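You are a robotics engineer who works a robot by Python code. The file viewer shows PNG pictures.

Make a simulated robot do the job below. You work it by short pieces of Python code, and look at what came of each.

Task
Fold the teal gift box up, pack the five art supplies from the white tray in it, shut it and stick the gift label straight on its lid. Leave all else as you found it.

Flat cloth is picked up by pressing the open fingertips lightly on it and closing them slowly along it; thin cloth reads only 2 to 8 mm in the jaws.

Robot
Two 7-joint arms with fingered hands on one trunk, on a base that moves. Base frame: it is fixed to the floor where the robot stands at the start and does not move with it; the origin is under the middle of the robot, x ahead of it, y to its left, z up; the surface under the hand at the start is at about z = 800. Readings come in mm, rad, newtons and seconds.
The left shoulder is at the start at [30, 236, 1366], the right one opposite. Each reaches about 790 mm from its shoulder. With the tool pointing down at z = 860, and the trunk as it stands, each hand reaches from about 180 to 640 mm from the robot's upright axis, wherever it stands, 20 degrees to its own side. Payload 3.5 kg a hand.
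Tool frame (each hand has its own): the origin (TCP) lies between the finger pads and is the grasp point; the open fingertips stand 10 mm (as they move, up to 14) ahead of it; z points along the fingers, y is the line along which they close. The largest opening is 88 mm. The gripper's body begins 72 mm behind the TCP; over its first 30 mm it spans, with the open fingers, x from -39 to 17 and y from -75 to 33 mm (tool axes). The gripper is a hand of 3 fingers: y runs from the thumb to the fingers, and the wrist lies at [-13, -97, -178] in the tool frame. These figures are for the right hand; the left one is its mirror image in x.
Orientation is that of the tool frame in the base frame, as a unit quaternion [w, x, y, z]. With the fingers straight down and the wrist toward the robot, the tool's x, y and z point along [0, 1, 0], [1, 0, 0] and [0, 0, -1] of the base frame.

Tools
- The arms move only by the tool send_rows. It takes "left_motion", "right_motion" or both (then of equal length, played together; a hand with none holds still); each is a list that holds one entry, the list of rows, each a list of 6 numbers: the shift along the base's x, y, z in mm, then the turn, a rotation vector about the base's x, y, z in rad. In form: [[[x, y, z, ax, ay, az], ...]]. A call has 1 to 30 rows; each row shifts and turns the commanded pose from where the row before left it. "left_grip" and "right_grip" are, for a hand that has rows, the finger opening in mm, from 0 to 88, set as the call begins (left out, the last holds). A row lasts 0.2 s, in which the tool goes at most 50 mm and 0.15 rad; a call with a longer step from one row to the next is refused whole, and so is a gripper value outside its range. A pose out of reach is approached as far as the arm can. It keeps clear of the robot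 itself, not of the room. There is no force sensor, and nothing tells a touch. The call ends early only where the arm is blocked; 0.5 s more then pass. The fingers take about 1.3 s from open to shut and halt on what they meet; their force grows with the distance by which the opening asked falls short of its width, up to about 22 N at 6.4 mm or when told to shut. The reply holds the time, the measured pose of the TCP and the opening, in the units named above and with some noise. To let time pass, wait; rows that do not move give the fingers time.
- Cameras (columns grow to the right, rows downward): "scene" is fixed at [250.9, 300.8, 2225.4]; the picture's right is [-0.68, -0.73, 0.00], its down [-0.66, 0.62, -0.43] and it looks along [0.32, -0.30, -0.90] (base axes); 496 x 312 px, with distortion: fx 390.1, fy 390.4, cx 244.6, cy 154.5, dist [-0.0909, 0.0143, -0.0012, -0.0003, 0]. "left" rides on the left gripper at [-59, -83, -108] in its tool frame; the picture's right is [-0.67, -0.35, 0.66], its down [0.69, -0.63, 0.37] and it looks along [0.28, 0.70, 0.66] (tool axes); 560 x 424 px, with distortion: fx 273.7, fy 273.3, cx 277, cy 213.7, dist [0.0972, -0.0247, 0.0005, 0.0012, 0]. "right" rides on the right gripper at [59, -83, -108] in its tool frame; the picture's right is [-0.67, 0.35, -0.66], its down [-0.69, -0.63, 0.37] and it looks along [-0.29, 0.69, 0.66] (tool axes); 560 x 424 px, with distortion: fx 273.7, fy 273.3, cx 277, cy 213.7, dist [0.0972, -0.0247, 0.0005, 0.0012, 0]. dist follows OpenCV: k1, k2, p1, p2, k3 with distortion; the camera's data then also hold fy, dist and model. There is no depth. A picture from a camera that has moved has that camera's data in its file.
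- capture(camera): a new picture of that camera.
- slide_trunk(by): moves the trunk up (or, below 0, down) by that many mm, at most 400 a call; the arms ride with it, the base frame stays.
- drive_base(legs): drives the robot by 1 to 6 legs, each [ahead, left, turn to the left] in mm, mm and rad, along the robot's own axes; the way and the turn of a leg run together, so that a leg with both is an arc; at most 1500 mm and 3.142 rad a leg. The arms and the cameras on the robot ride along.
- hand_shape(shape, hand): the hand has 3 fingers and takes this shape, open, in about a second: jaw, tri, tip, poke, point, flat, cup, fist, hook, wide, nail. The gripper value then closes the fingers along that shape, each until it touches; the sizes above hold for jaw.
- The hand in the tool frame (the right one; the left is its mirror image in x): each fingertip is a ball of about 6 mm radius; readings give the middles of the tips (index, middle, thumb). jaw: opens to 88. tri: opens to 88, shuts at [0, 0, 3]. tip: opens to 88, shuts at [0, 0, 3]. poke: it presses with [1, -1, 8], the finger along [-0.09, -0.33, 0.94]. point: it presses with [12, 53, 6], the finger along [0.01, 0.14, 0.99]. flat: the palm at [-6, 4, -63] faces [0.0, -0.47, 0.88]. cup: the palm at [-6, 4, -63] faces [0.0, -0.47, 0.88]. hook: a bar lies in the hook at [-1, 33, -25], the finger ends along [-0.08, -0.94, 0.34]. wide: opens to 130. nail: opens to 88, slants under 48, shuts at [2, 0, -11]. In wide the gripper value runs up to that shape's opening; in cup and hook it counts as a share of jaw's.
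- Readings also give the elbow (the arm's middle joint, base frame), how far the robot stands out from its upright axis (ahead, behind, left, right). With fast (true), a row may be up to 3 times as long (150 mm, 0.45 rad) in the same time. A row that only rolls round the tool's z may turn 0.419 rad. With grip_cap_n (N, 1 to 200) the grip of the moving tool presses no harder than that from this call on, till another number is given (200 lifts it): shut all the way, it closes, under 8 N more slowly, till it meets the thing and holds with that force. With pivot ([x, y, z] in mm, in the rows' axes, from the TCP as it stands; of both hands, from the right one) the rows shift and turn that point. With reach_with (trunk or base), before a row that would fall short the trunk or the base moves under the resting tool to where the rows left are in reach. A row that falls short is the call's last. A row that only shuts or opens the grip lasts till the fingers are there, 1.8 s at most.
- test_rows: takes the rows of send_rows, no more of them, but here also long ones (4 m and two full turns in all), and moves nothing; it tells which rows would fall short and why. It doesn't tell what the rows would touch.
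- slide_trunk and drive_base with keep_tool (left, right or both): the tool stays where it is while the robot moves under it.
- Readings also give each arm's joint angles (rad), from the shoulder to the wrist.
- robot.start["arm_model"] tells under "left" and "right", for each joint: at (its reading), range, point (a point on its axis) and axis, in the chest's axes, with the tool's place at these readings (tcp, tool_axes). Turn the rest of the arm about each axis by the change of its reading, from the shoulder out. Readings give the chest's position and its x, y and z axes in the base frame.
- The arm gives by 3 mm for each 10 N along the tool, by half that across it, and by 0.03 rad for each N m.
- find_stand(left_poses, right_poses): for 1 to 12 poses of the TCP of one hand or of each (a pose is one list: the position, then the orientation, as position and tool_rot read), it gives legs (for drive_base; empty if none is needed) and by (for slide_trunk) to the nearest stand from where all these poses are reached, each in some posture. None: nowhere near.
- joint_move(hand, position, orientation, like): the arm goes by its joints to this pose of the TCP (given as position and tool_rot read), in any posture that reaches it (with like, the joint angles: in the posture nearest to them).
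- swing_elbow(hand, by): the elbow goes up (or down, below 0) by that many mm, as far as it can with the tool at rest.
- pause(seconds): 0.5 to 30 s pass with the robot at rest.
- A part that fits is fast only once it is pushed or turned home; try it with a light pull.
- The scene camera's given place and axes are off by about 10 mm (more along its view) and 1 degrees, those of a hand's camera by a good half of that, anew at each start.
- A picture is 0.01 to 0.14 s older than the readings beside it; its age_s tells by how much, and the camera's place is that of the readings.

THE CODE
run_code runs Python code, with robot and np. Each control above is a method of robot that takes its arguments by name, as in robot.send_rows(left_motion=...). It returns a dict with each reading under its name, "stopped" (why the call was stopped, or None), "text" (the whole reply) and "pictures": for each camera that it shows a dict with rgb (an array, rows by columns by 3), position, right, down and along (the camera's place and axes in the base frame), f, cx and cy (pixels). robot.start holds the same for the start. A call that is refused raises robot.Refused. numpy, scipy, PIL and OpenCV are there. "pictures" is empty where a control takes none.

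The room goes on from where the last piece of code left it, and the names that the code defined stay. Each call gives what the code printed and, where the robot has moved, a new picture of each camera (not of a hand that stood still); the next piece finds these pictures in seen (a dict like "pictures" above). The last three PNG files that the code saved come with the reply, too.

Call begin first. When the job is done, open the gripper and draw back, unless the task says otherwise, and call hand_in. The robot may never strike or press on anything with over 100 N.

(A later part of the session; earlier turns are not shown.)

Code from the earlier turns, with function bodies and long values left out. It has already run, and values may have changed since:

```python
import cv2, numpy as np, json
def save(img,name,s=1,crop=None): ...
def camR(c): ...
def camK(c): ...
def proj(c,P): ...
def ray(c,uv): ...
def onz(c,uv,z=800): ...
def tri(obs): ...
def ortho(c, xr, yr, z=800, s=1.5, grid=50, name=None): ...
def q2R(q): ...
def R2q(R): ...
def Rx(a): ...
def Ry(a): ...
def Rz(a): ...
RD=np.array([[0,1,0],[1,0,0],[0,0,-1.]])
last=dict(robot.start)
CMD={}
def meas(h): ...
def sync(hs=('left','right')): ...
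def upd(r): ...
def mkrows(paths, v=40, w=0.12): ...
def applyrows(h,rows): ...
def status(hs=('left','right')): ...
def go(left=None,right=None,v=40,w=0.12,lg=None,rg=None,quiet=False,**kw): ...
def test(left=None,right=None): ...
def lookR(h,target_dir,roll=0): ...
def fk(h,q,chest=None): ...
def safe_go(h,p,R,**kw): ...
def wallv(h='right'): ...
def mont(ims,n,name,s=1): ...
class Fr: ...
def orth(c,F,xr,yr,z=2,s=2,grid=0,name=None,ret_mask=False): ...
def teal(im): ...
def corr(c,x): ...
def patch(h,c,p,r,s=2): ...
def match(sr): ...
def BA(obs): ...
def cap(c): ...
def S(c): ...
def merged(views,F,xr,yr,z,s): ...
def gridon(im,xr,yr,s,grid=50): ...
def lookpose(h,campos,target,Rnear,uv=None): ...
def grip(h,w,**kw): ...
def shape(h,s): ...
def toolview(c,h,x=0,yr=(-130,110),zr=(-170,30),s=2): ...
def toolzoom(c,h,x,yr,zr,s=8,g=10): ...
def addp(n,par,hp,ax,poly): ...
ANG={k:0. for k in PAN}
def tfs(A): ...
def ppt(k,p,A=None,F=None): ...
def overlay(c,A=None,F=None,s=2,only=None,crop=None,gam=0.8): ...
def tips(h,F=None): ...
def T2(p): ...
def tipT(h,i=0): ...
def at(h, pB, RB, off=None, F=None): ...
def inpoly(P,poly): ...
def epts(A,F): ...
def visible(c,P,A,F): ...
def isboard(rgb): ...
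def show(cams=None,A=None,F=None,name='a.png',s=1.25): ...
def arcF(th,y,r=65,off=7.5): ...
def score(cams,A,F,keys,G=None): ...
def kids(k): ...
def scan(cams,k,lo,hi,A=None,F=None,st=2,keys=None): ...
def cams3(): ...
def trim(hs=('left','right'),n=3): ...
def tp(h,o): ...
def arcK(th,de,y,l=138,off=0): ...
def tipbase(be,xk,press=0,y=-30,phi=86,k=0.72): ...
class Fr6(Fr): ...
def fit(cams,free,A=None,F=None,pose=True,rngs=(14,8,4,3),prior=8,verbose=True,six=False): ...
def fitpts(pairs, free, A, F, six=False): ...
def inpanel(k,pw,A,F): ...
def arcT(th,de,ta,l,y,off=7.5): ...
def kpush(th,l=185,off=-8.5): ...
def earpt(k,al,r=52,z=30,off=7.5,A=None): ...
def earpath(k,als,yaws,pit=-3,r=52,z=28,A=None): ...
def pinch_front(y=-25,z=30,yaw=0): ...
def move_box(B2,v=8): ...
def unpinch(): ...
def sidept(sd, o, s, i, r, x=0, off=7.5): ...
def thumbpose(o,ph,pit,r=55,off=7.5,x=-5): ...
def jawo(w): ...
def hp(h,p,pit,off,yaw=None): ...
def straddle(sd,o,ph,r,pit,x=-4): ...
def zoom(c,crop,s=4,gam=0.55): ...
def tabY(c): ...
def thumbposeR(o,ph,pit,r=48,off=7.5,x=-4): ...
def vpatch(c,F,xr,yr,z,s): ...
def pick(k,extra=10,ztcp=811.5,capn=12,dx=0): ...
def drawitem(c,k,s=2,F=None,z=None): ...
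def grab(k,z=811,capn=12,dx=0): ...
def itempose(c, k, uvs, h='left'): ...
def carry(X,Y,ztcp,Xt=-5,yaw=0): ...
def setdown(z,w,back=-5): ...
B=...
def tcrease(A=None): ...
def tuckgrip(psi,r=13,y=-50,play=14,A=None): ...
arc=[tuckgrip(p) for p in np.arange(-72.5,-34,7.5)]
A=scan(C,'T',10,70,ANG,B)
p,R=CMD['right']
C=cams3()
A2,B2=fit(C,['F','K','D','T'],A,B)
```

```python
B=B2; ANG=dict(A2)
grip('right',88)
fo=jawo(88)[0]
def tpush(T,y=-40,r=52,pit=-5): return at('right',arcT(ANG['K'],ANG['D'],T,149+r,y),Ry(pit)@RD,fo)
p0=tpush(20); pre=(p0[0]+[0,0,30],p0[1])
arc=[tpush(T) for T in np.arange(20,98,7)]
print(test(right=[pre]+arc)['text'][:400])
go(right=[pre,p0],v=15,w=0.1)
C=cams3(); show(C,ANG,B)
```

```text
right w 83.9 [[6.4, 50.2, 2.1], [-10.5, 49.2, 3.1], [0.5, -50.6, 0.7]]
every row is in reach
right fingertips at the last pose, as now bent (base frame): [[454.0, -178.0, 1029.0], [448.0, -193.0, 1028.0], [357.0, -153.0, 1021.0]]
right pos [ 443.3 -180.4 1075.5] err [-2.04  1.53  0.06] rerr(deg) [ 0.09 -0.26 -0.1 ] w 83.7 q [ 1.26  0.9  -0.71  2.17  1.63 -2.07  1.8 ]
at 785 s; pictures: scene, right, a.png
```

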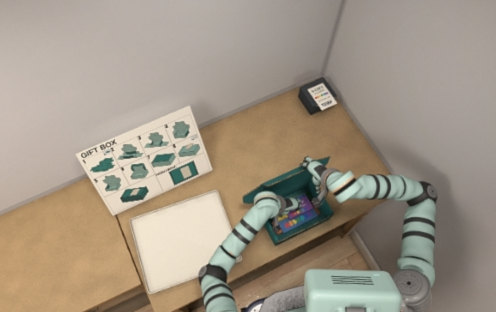

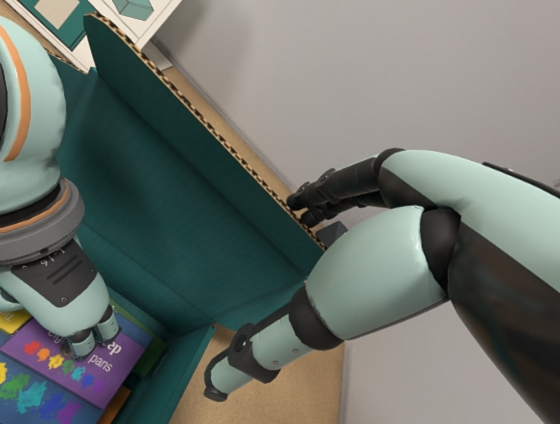

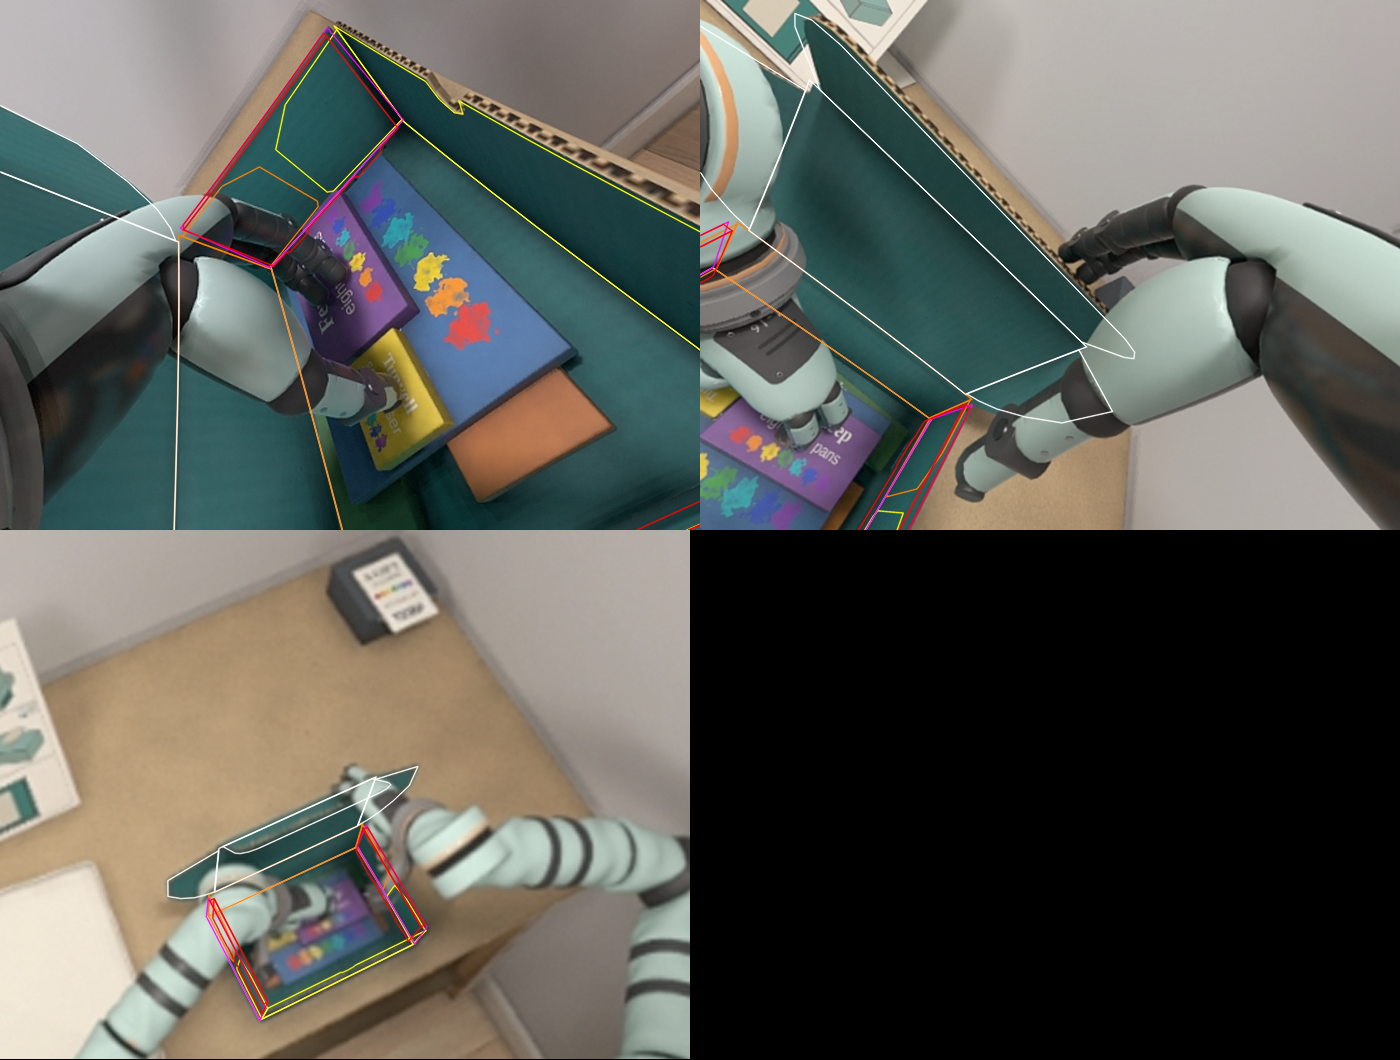

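```python
pL,RL=CMD['left']
w1=(pL+[0,0,14],RL); w2=(B.w([-20,22,66]),RL); w3=(B.w([-45,40,115]),RL); w4=(B.w([-60,130,150]),B.R@Rz(-90)@Ry(-20)@RD)
print(test(left=[w1,w2,w3,w4])['text'][:300])
go(left=[w1,w2,w3,w4],v=15,w=0.08)
C=cams3(); A2,B2=fit(C,['F','K','D','T'],ANG,B); show(C,A2,B2)
```

```text
every row is in reach
left fingertips at the last pose, as now bent (base frame): [[402.0, -23.0, 957.0], [418.0, -27.0, 957.0], [426.0, 33.0, 935.0]]
left pos [416.9   6.8 948. ] err [-0.81  1.31 -1.  ] rerr(deg) [ 0.27 -0.13  0.05] w 51.9 q [ 0.47  0.56 -0.37  2.27  1.64 -1.51  0.1 ]
pose [ 433.35 -137.95  799.  ] [-17.9   0.    0. ] F=88.2(104/107) K=88.3(33/62) D=-0.8(34/35) T=35.4(86/113) inl 664 806
at 789 s; pictures: scene, left, a.png
```

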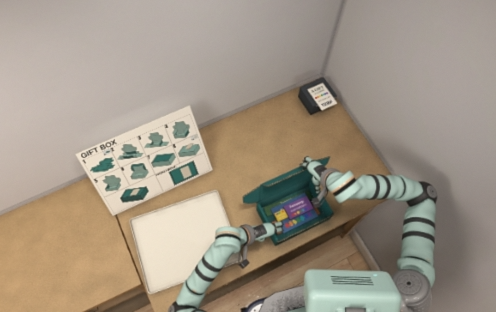

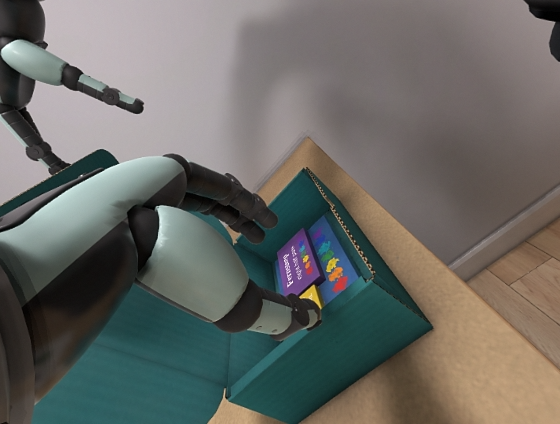

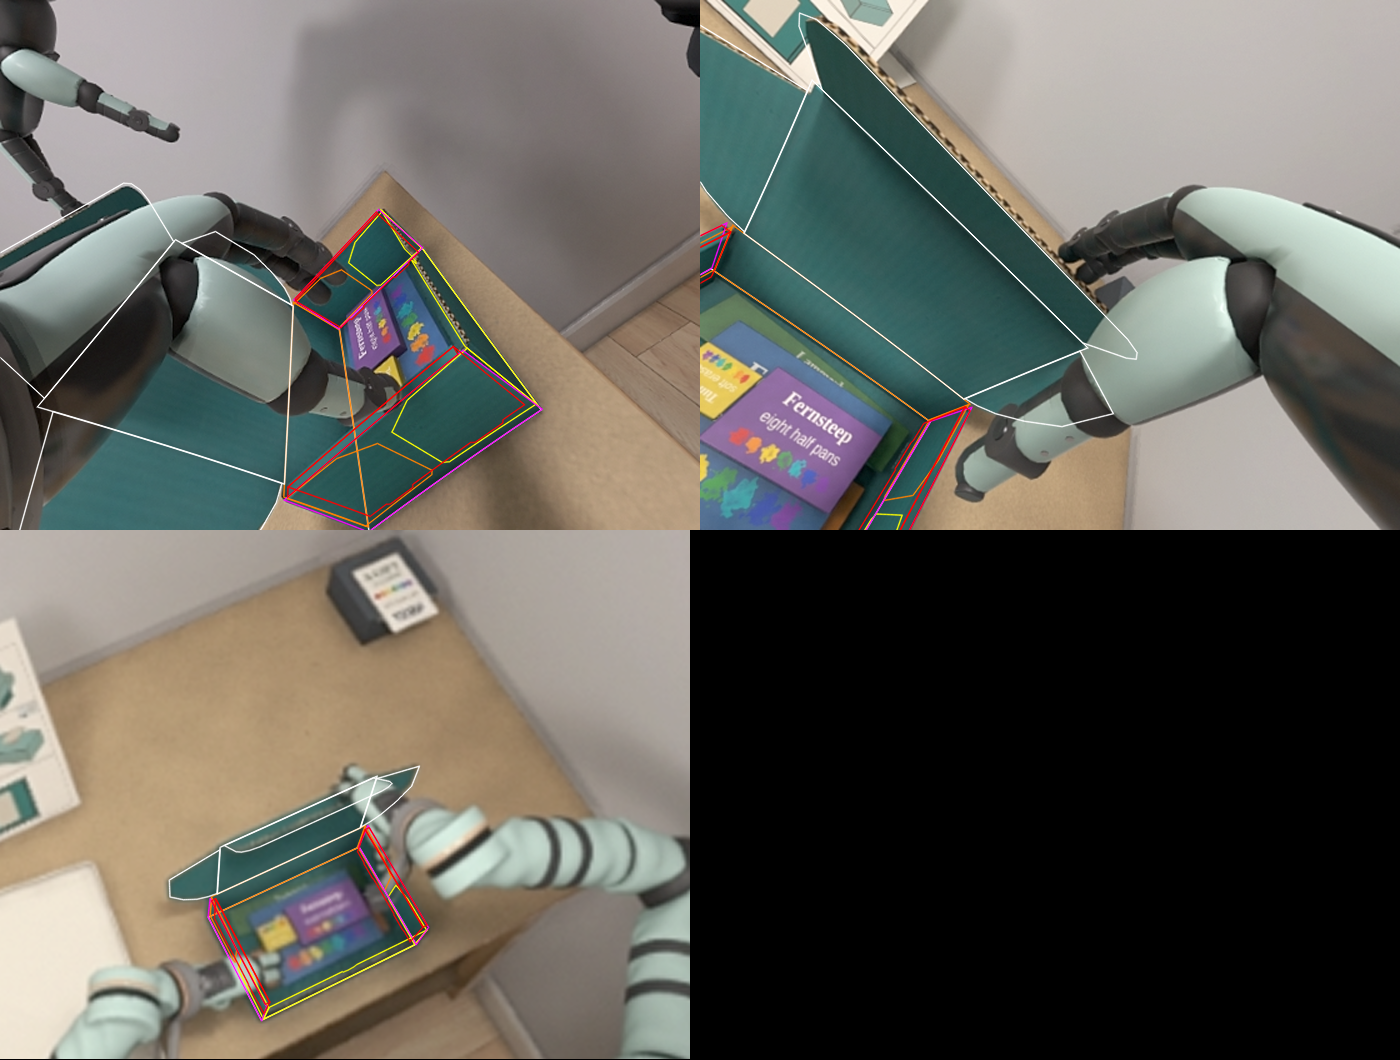

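```python
B=B2; ANG=dict(A2)
arc=[tpush(T) for T in np.arange(27,98,7)]
go(right=arc,v=5,w=0.1)
C=cams3(); A=scan(C,'T',70,120,ANG,B); A2,B2=fit(C,['K','D','T'],A,B); show(C,A2,B2)
```

```text
right pos [ 403.7 -170.2 1032. ] err [-1.12  0.58  4.76] rerr(deg) [-0.07 -0.82 -0.13] w 85.3 q [ 1.12  0.94 -0.74  2.36  1.52 -2.06  1.88]
scan T [(82.0, np.float64(0.0)), (84.0, np.float64(-0.2)), (80.0, np.float64(-1.7)), (88.0, np.float64(-1.9))]
pose [ 432.15 -136.28  799.  ] [-18.   0.   0.] K=87.4(37/45) D=0.6(27/34) T=81.2(29/30) inl 441 583
at 793 s; pictures: scene, right, a.png
```

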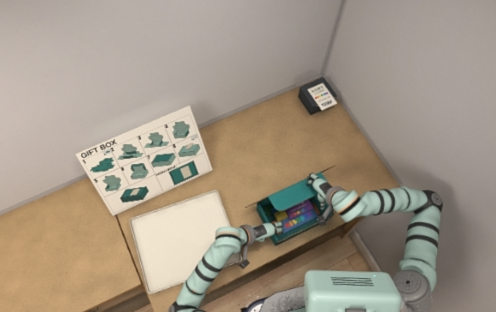

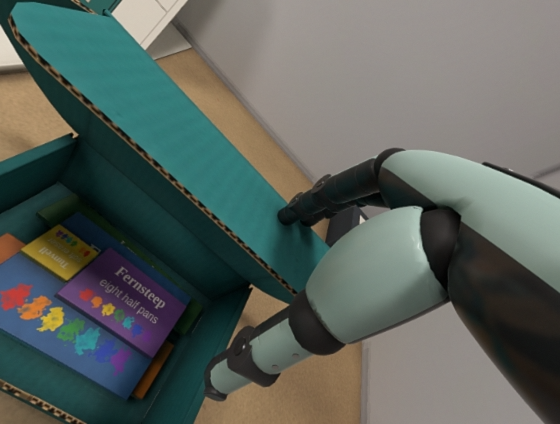

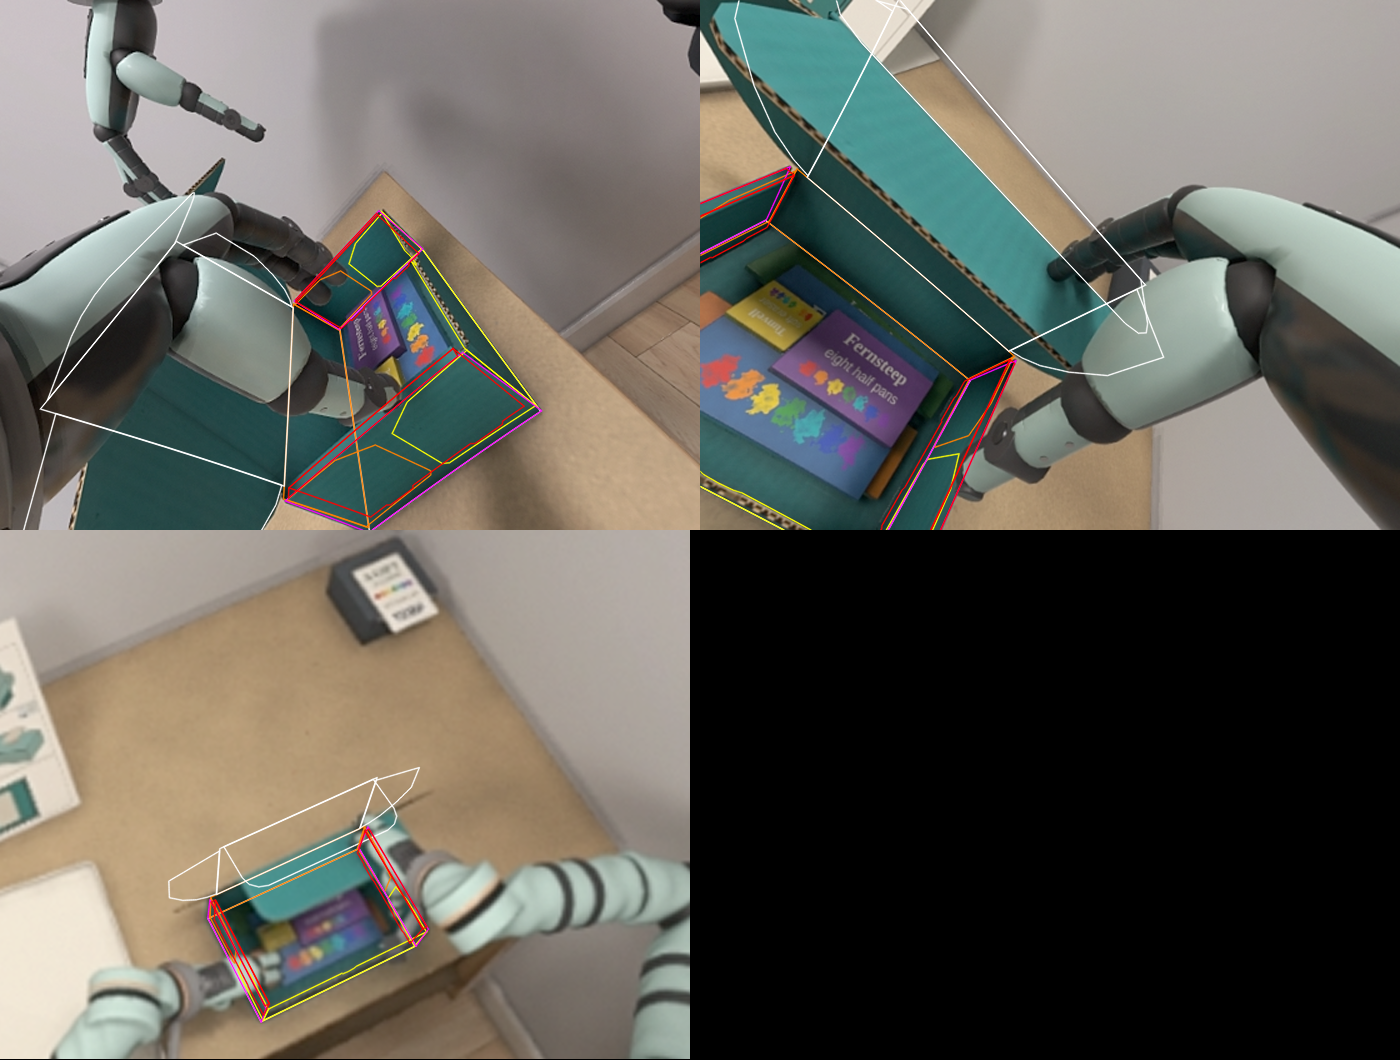

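```python
def scan2(C,k1,r1,k2,r2,A,F,keys):
    A=dict(A); out=[]
    for a in r1:
        for b in r2:
            A[k1]=float(a);A[k2]=float(b); out.append((round(float(score(C,A,F,keys)),1),a,b))
    out.sort(reverse=True); print(out[:5]); A[k1]=float(out[0][1]);A[k2]=float(out[0][2]); return A
A=scan2(C,'D',range(4,28,2),'T',range(50,100,4),ANG,B,['D','T','WL','WR'])
A2,B2=fit(C,['K','D','T'],A,B); show(C,A2,B2)
print(tips('right',B2))
```

```text
[(4.9, 16, 66), (4.0, 14, 74), (4.0, 14, 70), (3.4, 18, 58), (3.1, 16, 62)]
pose [ 432.15 -136.33  799.  ] [-17.9   0.    0. ] K=87.3(36/43) D=17.3(25/34) T=65.5(103/106) inl 535 672
[[ 21.74 -35.44 232.09]
 [ 33.5  -49.97 234.75]
 [-66.93 -40.37 227.19]]
at 793 s; pictures: a.png
```

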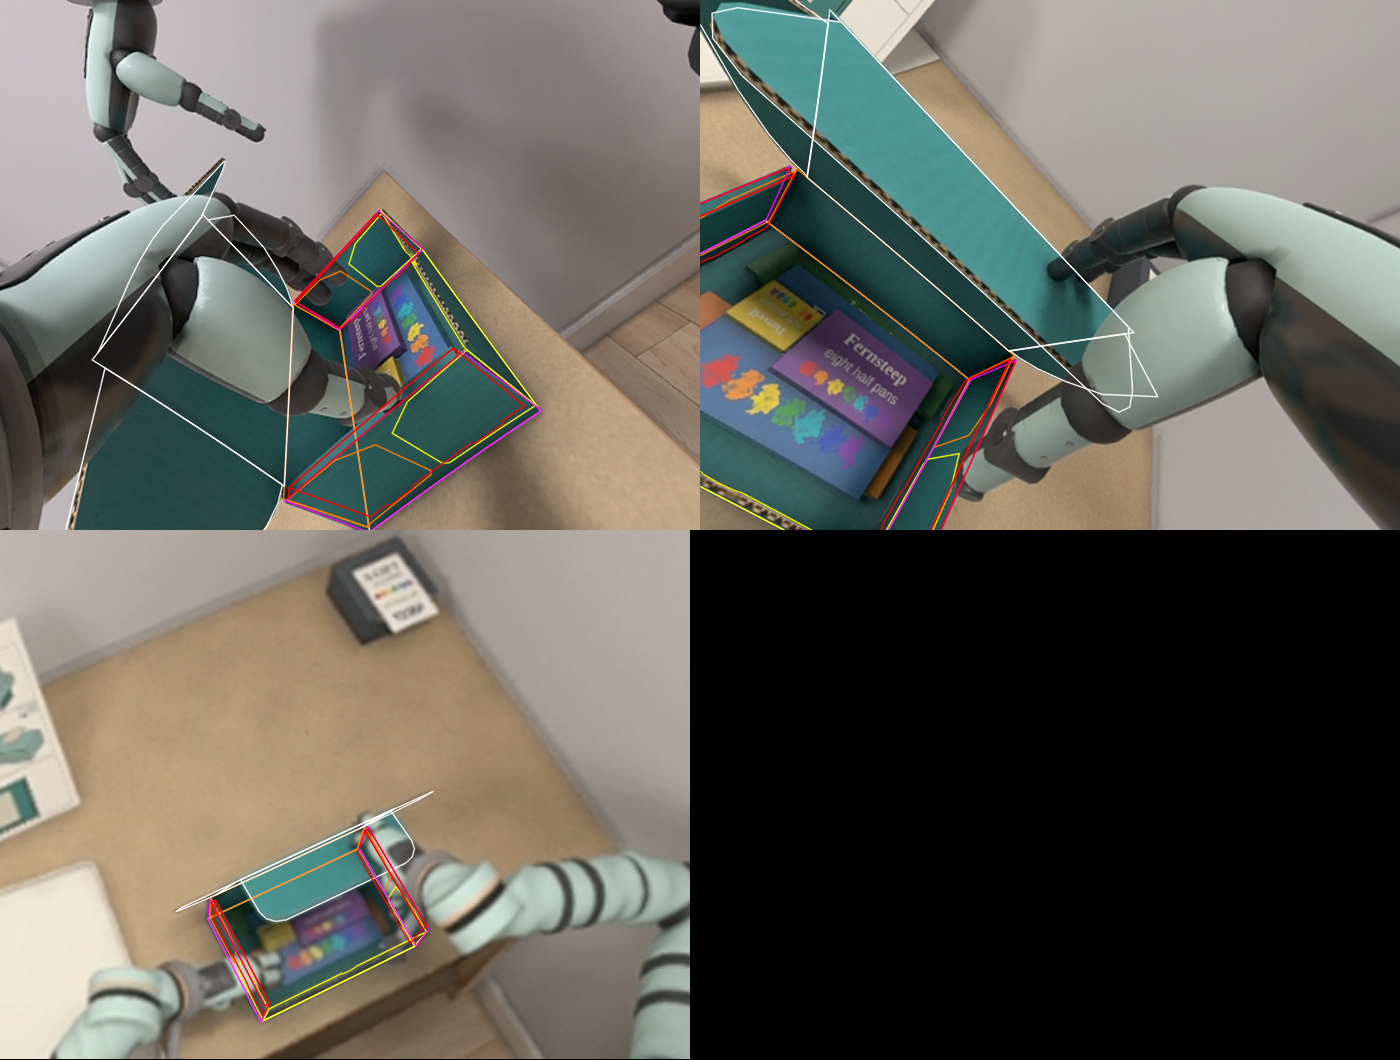

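```python
B=B2
p,R=CMD['right']
pb=B.l(p)
go(right=[(B.w(pb+[6,0,15]),R),(B.w(pb+[22,0,35]),R),(B.w(pb+[35,0,70]),R)],v=6)
C=cams3()
A=scan2(C,'D',range(-4,20,2),'T',range(24,60,4),ANG,B,['D','T','WL','WR'])
A2,B2=fit(C,['K','D','T'],A,B); show(C,A2,B2)
```

```text
right pos [ 437.7 -181.1 1099.2] err [-0.42  0.44  1.96] rerr(deg) [ 0.05 -0.01 -0.04] w 86.9 q [ 1.32  0.93 -0.7   2.17  1.72 -2.09  1.82]
[(6.1, 2, 44), (5.7, 2, 40), (5.6, 0, 48), (4.7, 4, 36), (3.7, 0, 44)]
pose [ 432.96 -136.09  799.  ] [-17.8   0.    0. ] K=87.9(53/63) D=3.8(57/58) T=39.7(87/109) inl 687 816
at 797 s; pictures: scene, right, a.png
```

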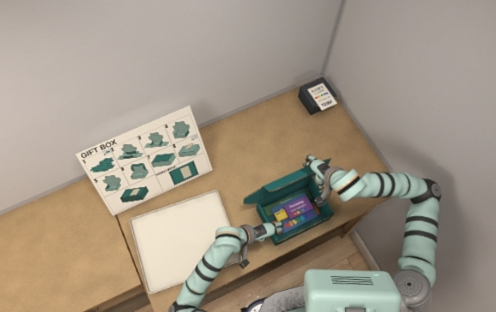

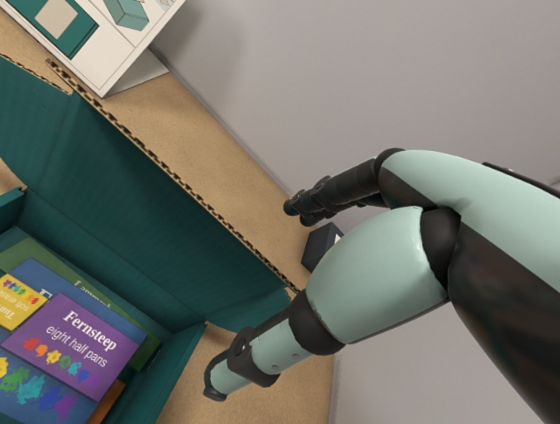

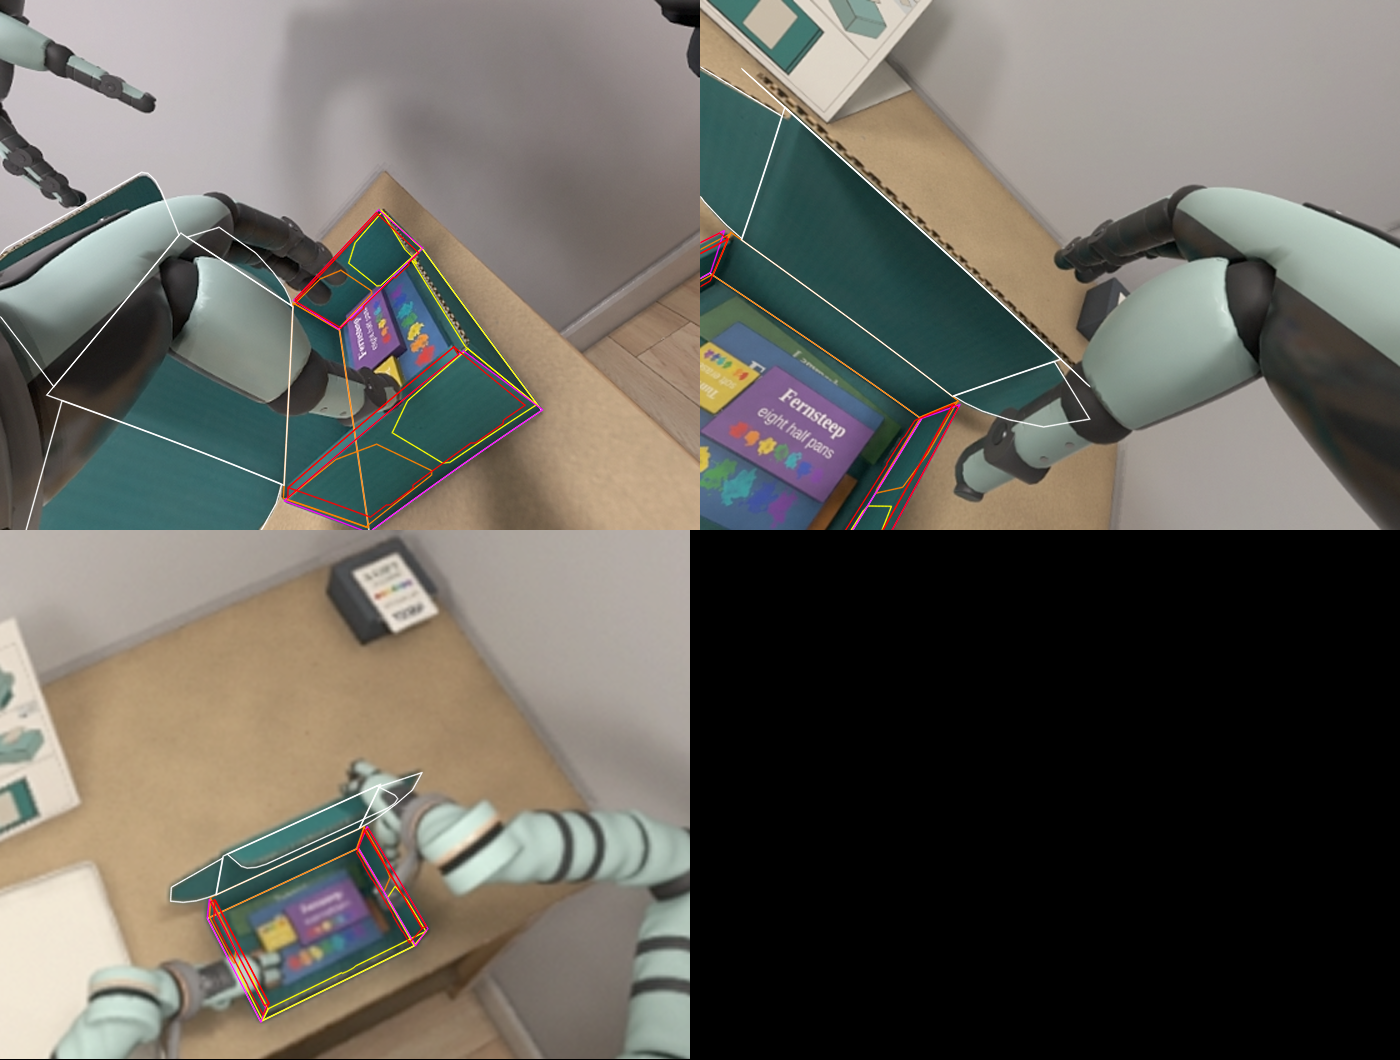

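```python
B=B2; ANG=dict(A2)
def tpinch(T,psi,r=45,y=-30,A=None):
    A=A or ANG; return at('right',arcT(A['K'],A['D'],T,149+r,y,0),Ry(psi)@RD,[0,-0.5,3])
g=tpinch(40,-42); pre=(g[0]-g[1][:,2]*55,g[1])
Ts=np.linspace(40,103,10); arc=[tpinch(T,np.interp(T,[40,70,103],[-42,-66,-86])) for T in Ts]
p,R=CMD['right']; up=(B.w(B.l(p)+[-25,0,12]),R)
print(B.l(p),B.l(pre[0]))
print(test(right=[up,pre,g]+arc)['text'][:600])
pL,RL=CMD['left']
go(left=(B.w([-70,190,150]),B.R@Rz(-75)@Ry(-10)@RD),v=20)
go(right=[up,pre],v=15,w=0.1,rg=36)
C=cams3(); show(C,ANG,B)
```

```text
[ 18.84 -41.68 298.24] [  6.91 -30.   303.14]
right hand would fall short: row 2 (row 2: joint 4 at its end (1 is at the shoulder); short by 3.0 mm and 0.105 rad; another posture of the arm reaches the last pose; with reach_with the robot looks for a place from which the rows are in reach)
right fingertips at the last pose, as now bent (base frame): [[458.0, -170.0, 1061.0], [454.0, -183.0, 1065.0], [449.0, -172.0, 965.0]]
left pos [424.7  65.5 947.8] err [ 0.14 -0.72 -1.2 ] rerr(deg) [0.02 0.22 0.07] w 51.9 q [ 0.42  0.74 -0.34  2.48  1.52 -1.64  0.52]
right pos [ 430.6 -167.  1103.5] err [ 0.26 -0.24  1.36] rerr(deg) [ 0.71  1.96 -0.22] w 36.6 q [ 0.56 -0.13 -0.18  2.52  0.46 -1.95  0.65]
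at 800 s; pictures: scene, right, left, a.png
```

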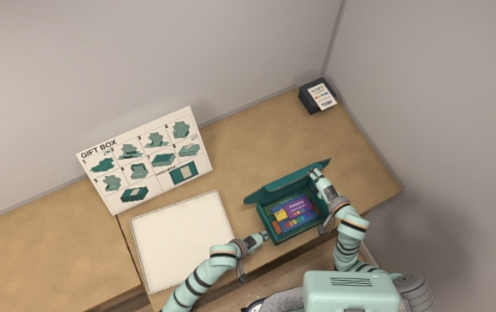

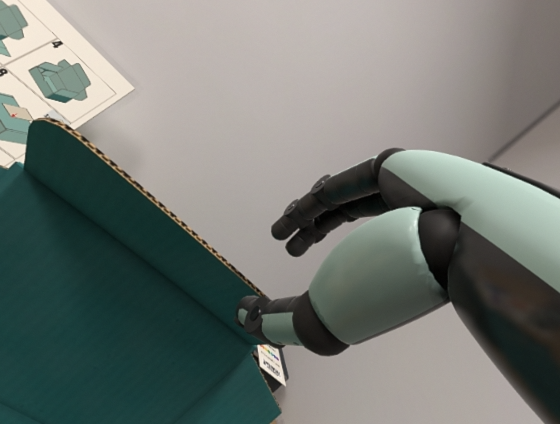

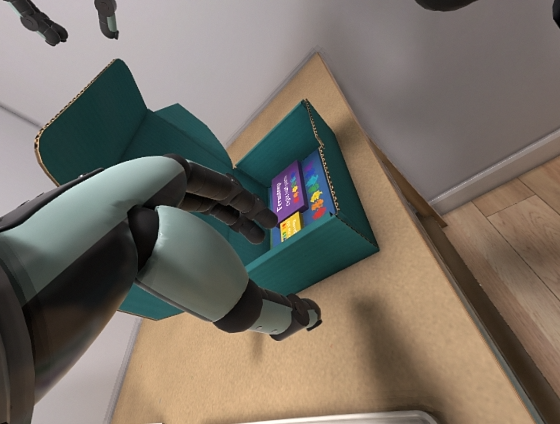

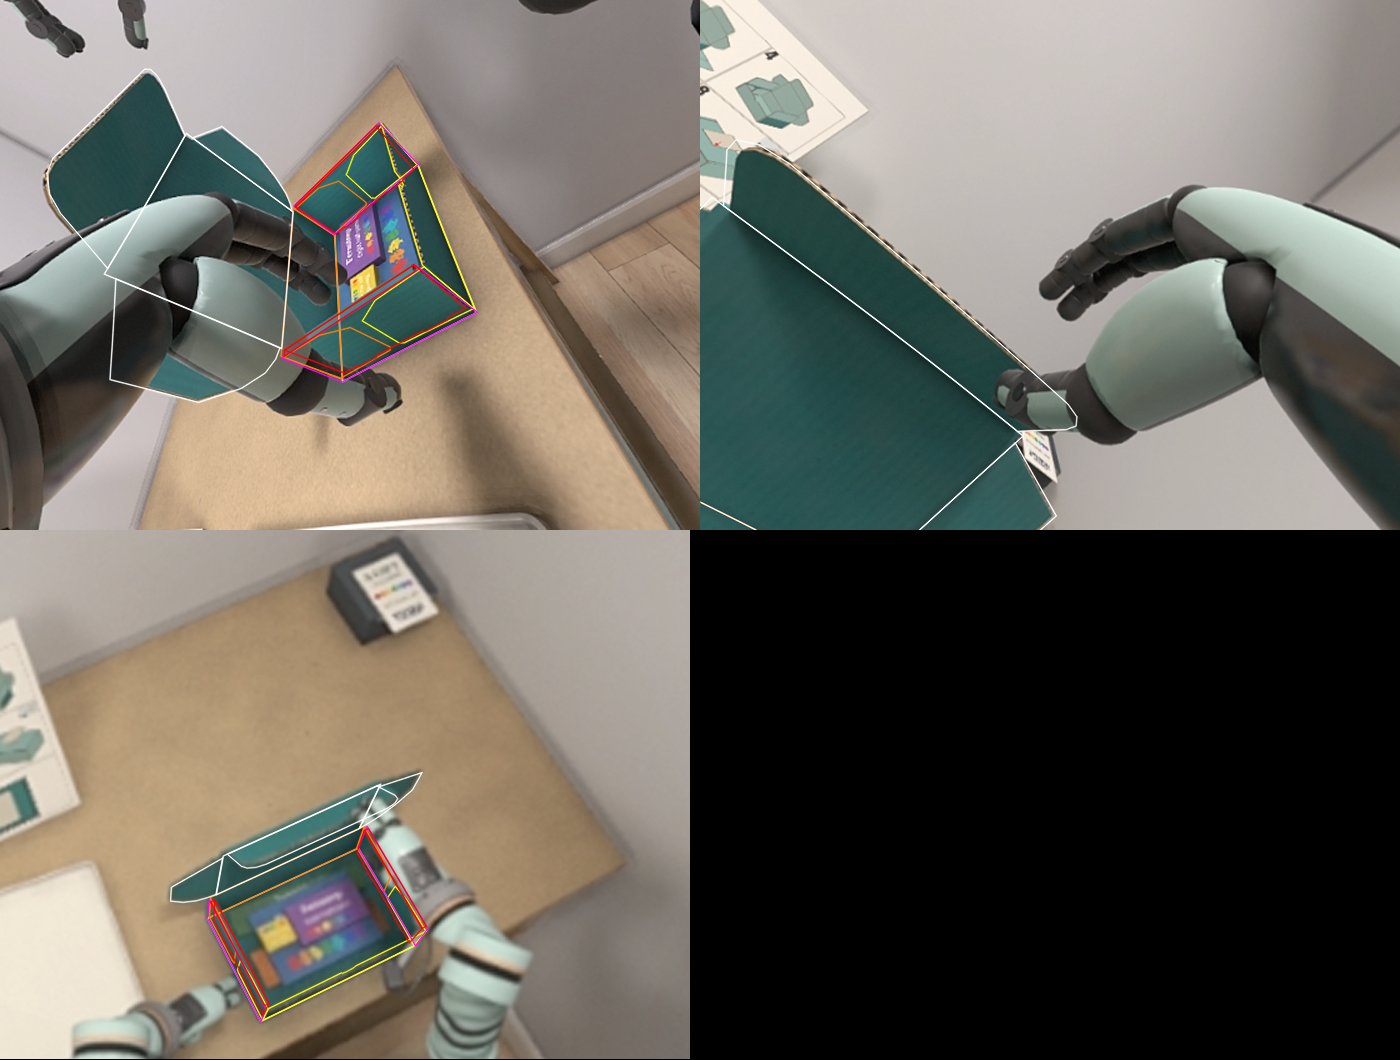

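```python
r=upd(robot.drive_base(legs=[[-63,-13,0]],keep_tool='both')); print(r['stopped']); print(r['text'][:1500])
trim(); status()
C=cams3(); A2,B2=fit(C,['K','D','T'],ANG,B); show(C,A2,B2)
B=B2; ANG=dict(A2)
g=tpinch(ANG['T'],-42); pre=(g[0]-g[1][:,2]*55,g[1])
arc=[tpinch(T,np.interp(T,[40,70,103],[-42,-66,-86])) for T in Ts]
print(test(right=[pre,g]+arc)['text'][:600])
```

```text
None
t: 802.8
left_position: [423.5, 66.2, 948.6]
left_tool_rot: [0.087, 0.996, -0.025, -0.005]
left_gripper_width: 51.9
left_shape: jaw
left_fingertips: [[-4.1, 30.9, 3.2], [9.4, 31.2, 4.5], [0.4, -32.3, 3.4]]
left_joint angles: [0.511, 0.726, -0.307, 2.253, 1.609, -1.599, 0.349]
left_elbow: [393.4, 439.2, 963.1]
right_position: [429.5, -166.2, 1104.4]
right_tool_rot: [0.276, 0.76, 0.553, 0.202]
right_gripper_width: 36.6
right_shape: jaw
right_fingertips: [[5.3, 23.7, 2.6], [-9.1, 24.4, 2.4], [-0.2, -25.1, 2.0]]
right_joint angles: [0.67, -0.068, -0.14, 2.283, 0.417, -1.763, 0.641]
right_elbow: [118.0, -110.9, 919.0]
trunk travel left (down, up): [-244.0, 210.0]
robot x, y, heading: [20.8, 167.0, -0.518]
stands out: [556.0, 252.0, 493.0, 306.0]
chest position: [25.8, 164.4, 1168.3]
chest axes: [[0.8628, -0.4911, -0.1199], [0.4946, 0.8691, -0.0007], [0.1046, -0.0587, 0.9928]]
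left pos [423.5  66.2 948.6] err [0. 0. 0.] rerr(deg) [-0.  0. -0.] w 51.9 q [ 0.51  0.73 -0.31  2.25  1.61 -1.6   0.35]
right pos [ 429.5 -166.2 1104.4] err [0. 0. 0.] rerr(deg) [-0. -0.  0.] w 36.6 q [ 0.67 -0.07 -0.14  2.28  0.42 -1.76  0.64]
pose [ 435.01 -137.42  799.  ] [-17.9   0.    0. ] K=86.4(21/38) D=5.3(28/30) T=41.0(139/152) inl 648 767
every row is in reach
right fingertips at the last pose, as now bent (base frame): [[461.0, -173.0, 1037.0], [457.0, -186.0, 1037.0], [455.0, -176.0, 989.0]]
at 803 s; pictures: scene, a.png
```

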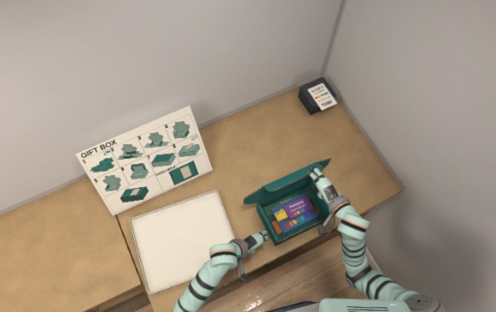

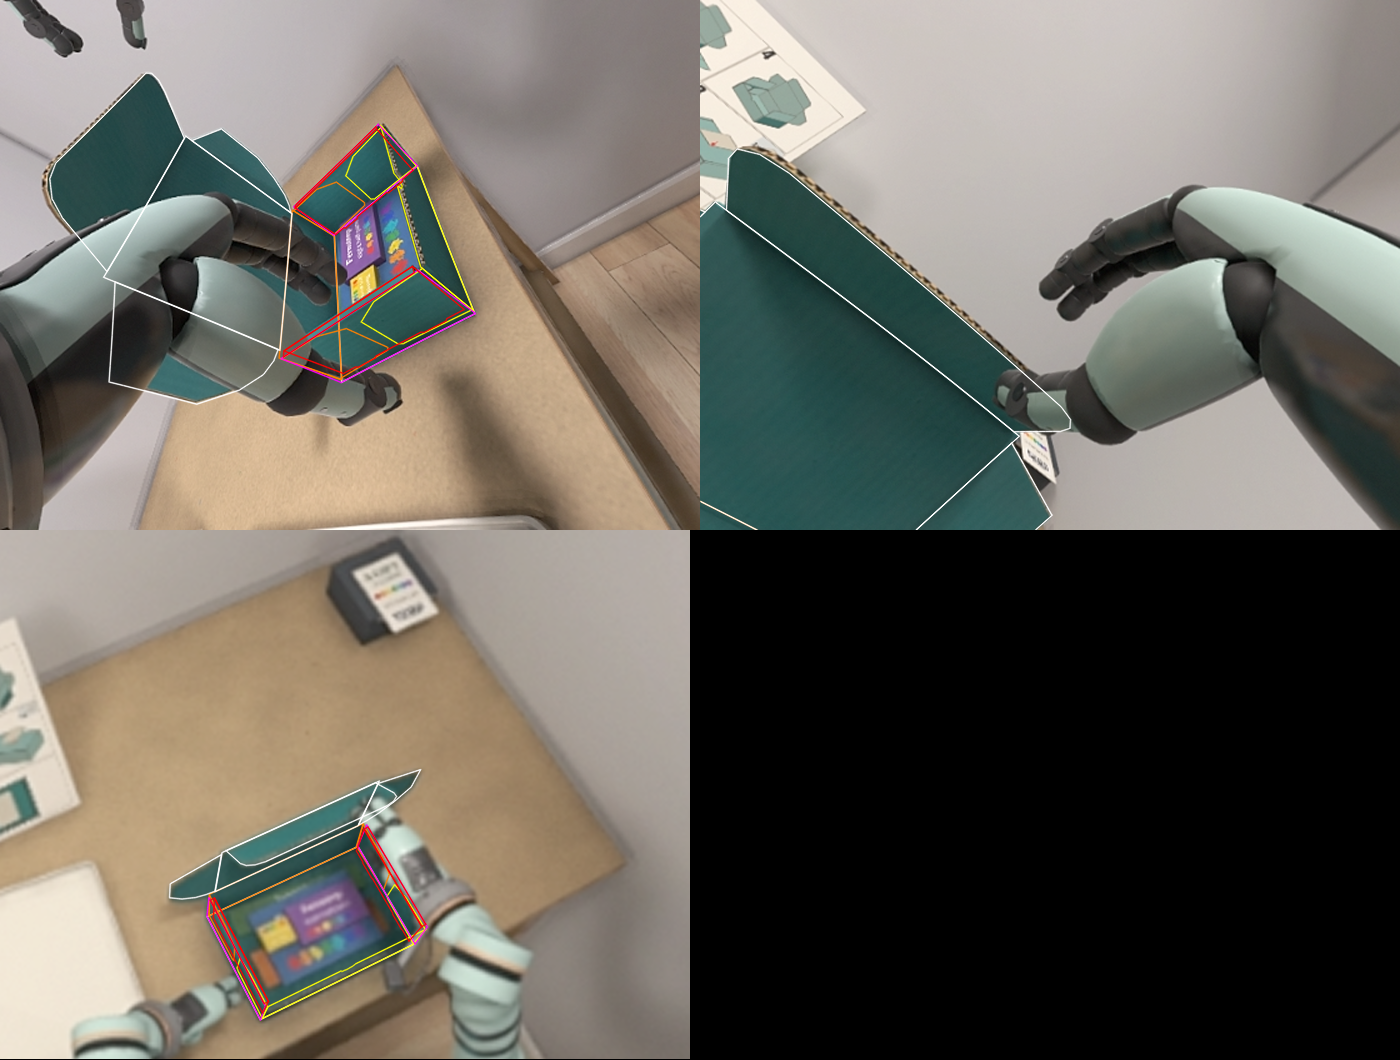

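```python
go(right=[pre,g],v=10)
grip('right',0,grip_cap_n=14)
go(right=arc[1:6],v=5,w=0.05)
print(last['right_elbow'])
C=cams3(); A=scan2(C,'D',range(0,12,2),'T',range(60,88,4),ANG,B,['D','T','WL','WR']); A2,B2=fit(C,['K','D','T'],A,B); show(C,A2,B2)
```

```text
right pos [ 466.4 -180.5 1060.8] err [-2.37 -0.66  0.17] rerr(deg) [-0.09 -0.02 -0.27] w 36.6 q [ 0.65  0.2  -0.3   2.12  0.32 -1.45  0.83]
right w 1.4 [[2.4, 5.1, 3.2], [-9.3, 6.4, 1.8], [-0.7, -4.7, 2.7]]
right pos [ 453.6 -175.7 1038.6] err [-1.59 -0.24  1.69] rerr(deg) [-0.14 -0.24 -0.06] w 1.1 q [ 0.34  0.2  -0.4   2.06 -0.57 -0.57  1.  ]
[4.6, -149.9, 879.7]
[(10.1, 6, 72), (9.4, 8, 72), (8.9, 8, 68), (8.0, 6, 76), (7.5, 10, 72)]
pose [ 435.91 -138.41  799.  ] [-18.5   0.    0. ] K=76.8(14/20) D=22.1(1/1) T=62.4(115/135) inl 472 598
at 810 s; pictures: scene, right, a.png
```

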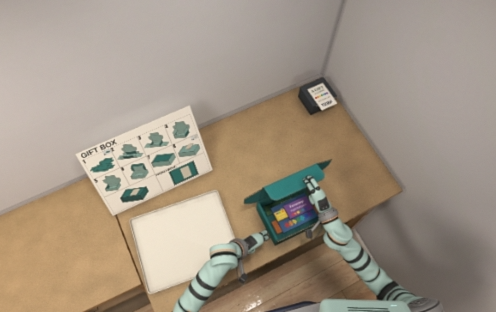

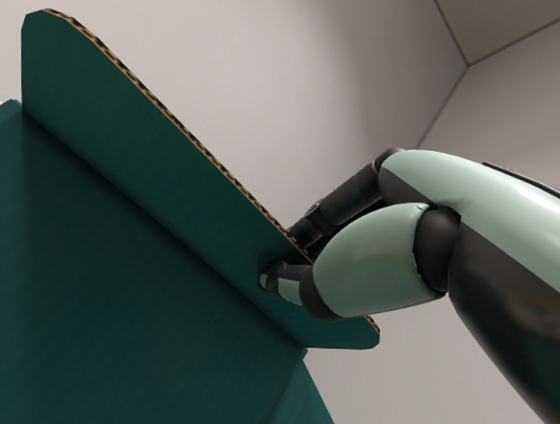

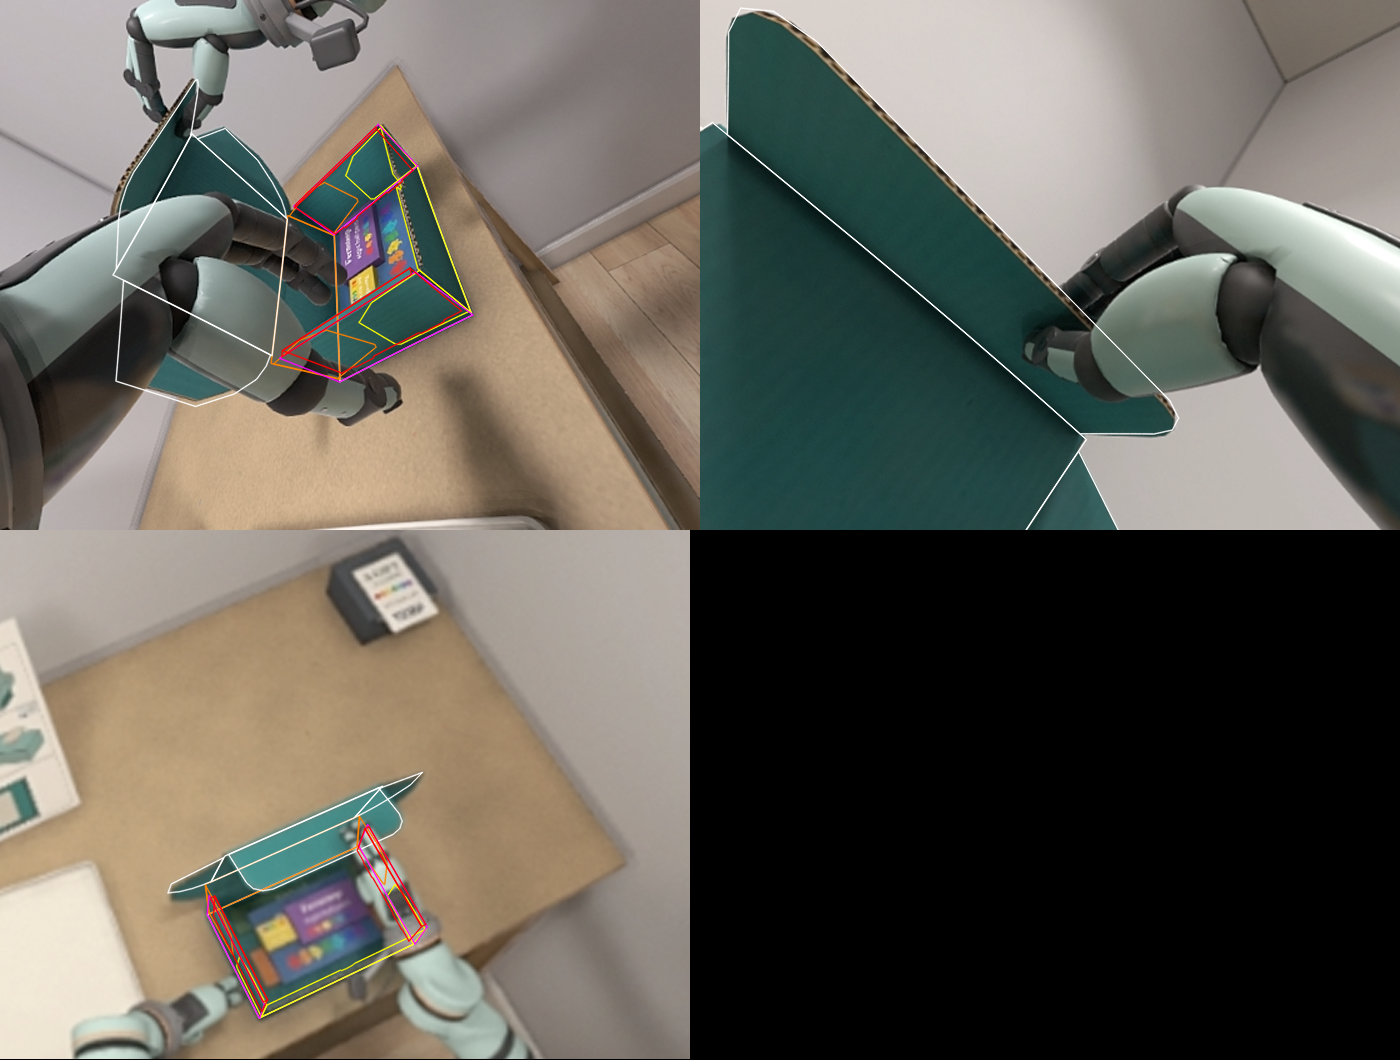

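```python
go(right=arc[6:],v=5,w=0.05)
print(last['right_elbow'])
C=cams3(); A=scan2(C,'D',range(0,14,2),'T',range(84,112,3),ANG,B,['D','T','WL','WR']); A2,B2=fit(C,['D','T'],A,B); show(C,A2,B2)
```

```text
right pos [ 453.7 -175.2 1016.1] err [-1.41  0.23  1.79] rerr(deg) [-0.13 -0.09 -0.12] w 0.4 q [ 0.34  0.28 -0.51  1.81 -1.78 -0.61  2.24]
[-6.3, -165.3, 883.7]
[(10.5, 6, 102), (8.9, 4, 102), (7.8, 8, 102), (7.8, 6, 99), (7.6, 6, 105)]
pose [ 435.86 -138.54  799.  ] [-18.3   0.    0. ] D=5.1(8/8) T=101.6(131/144) inl 494 583
at 812 s; pictures: scene, right, a.png
```

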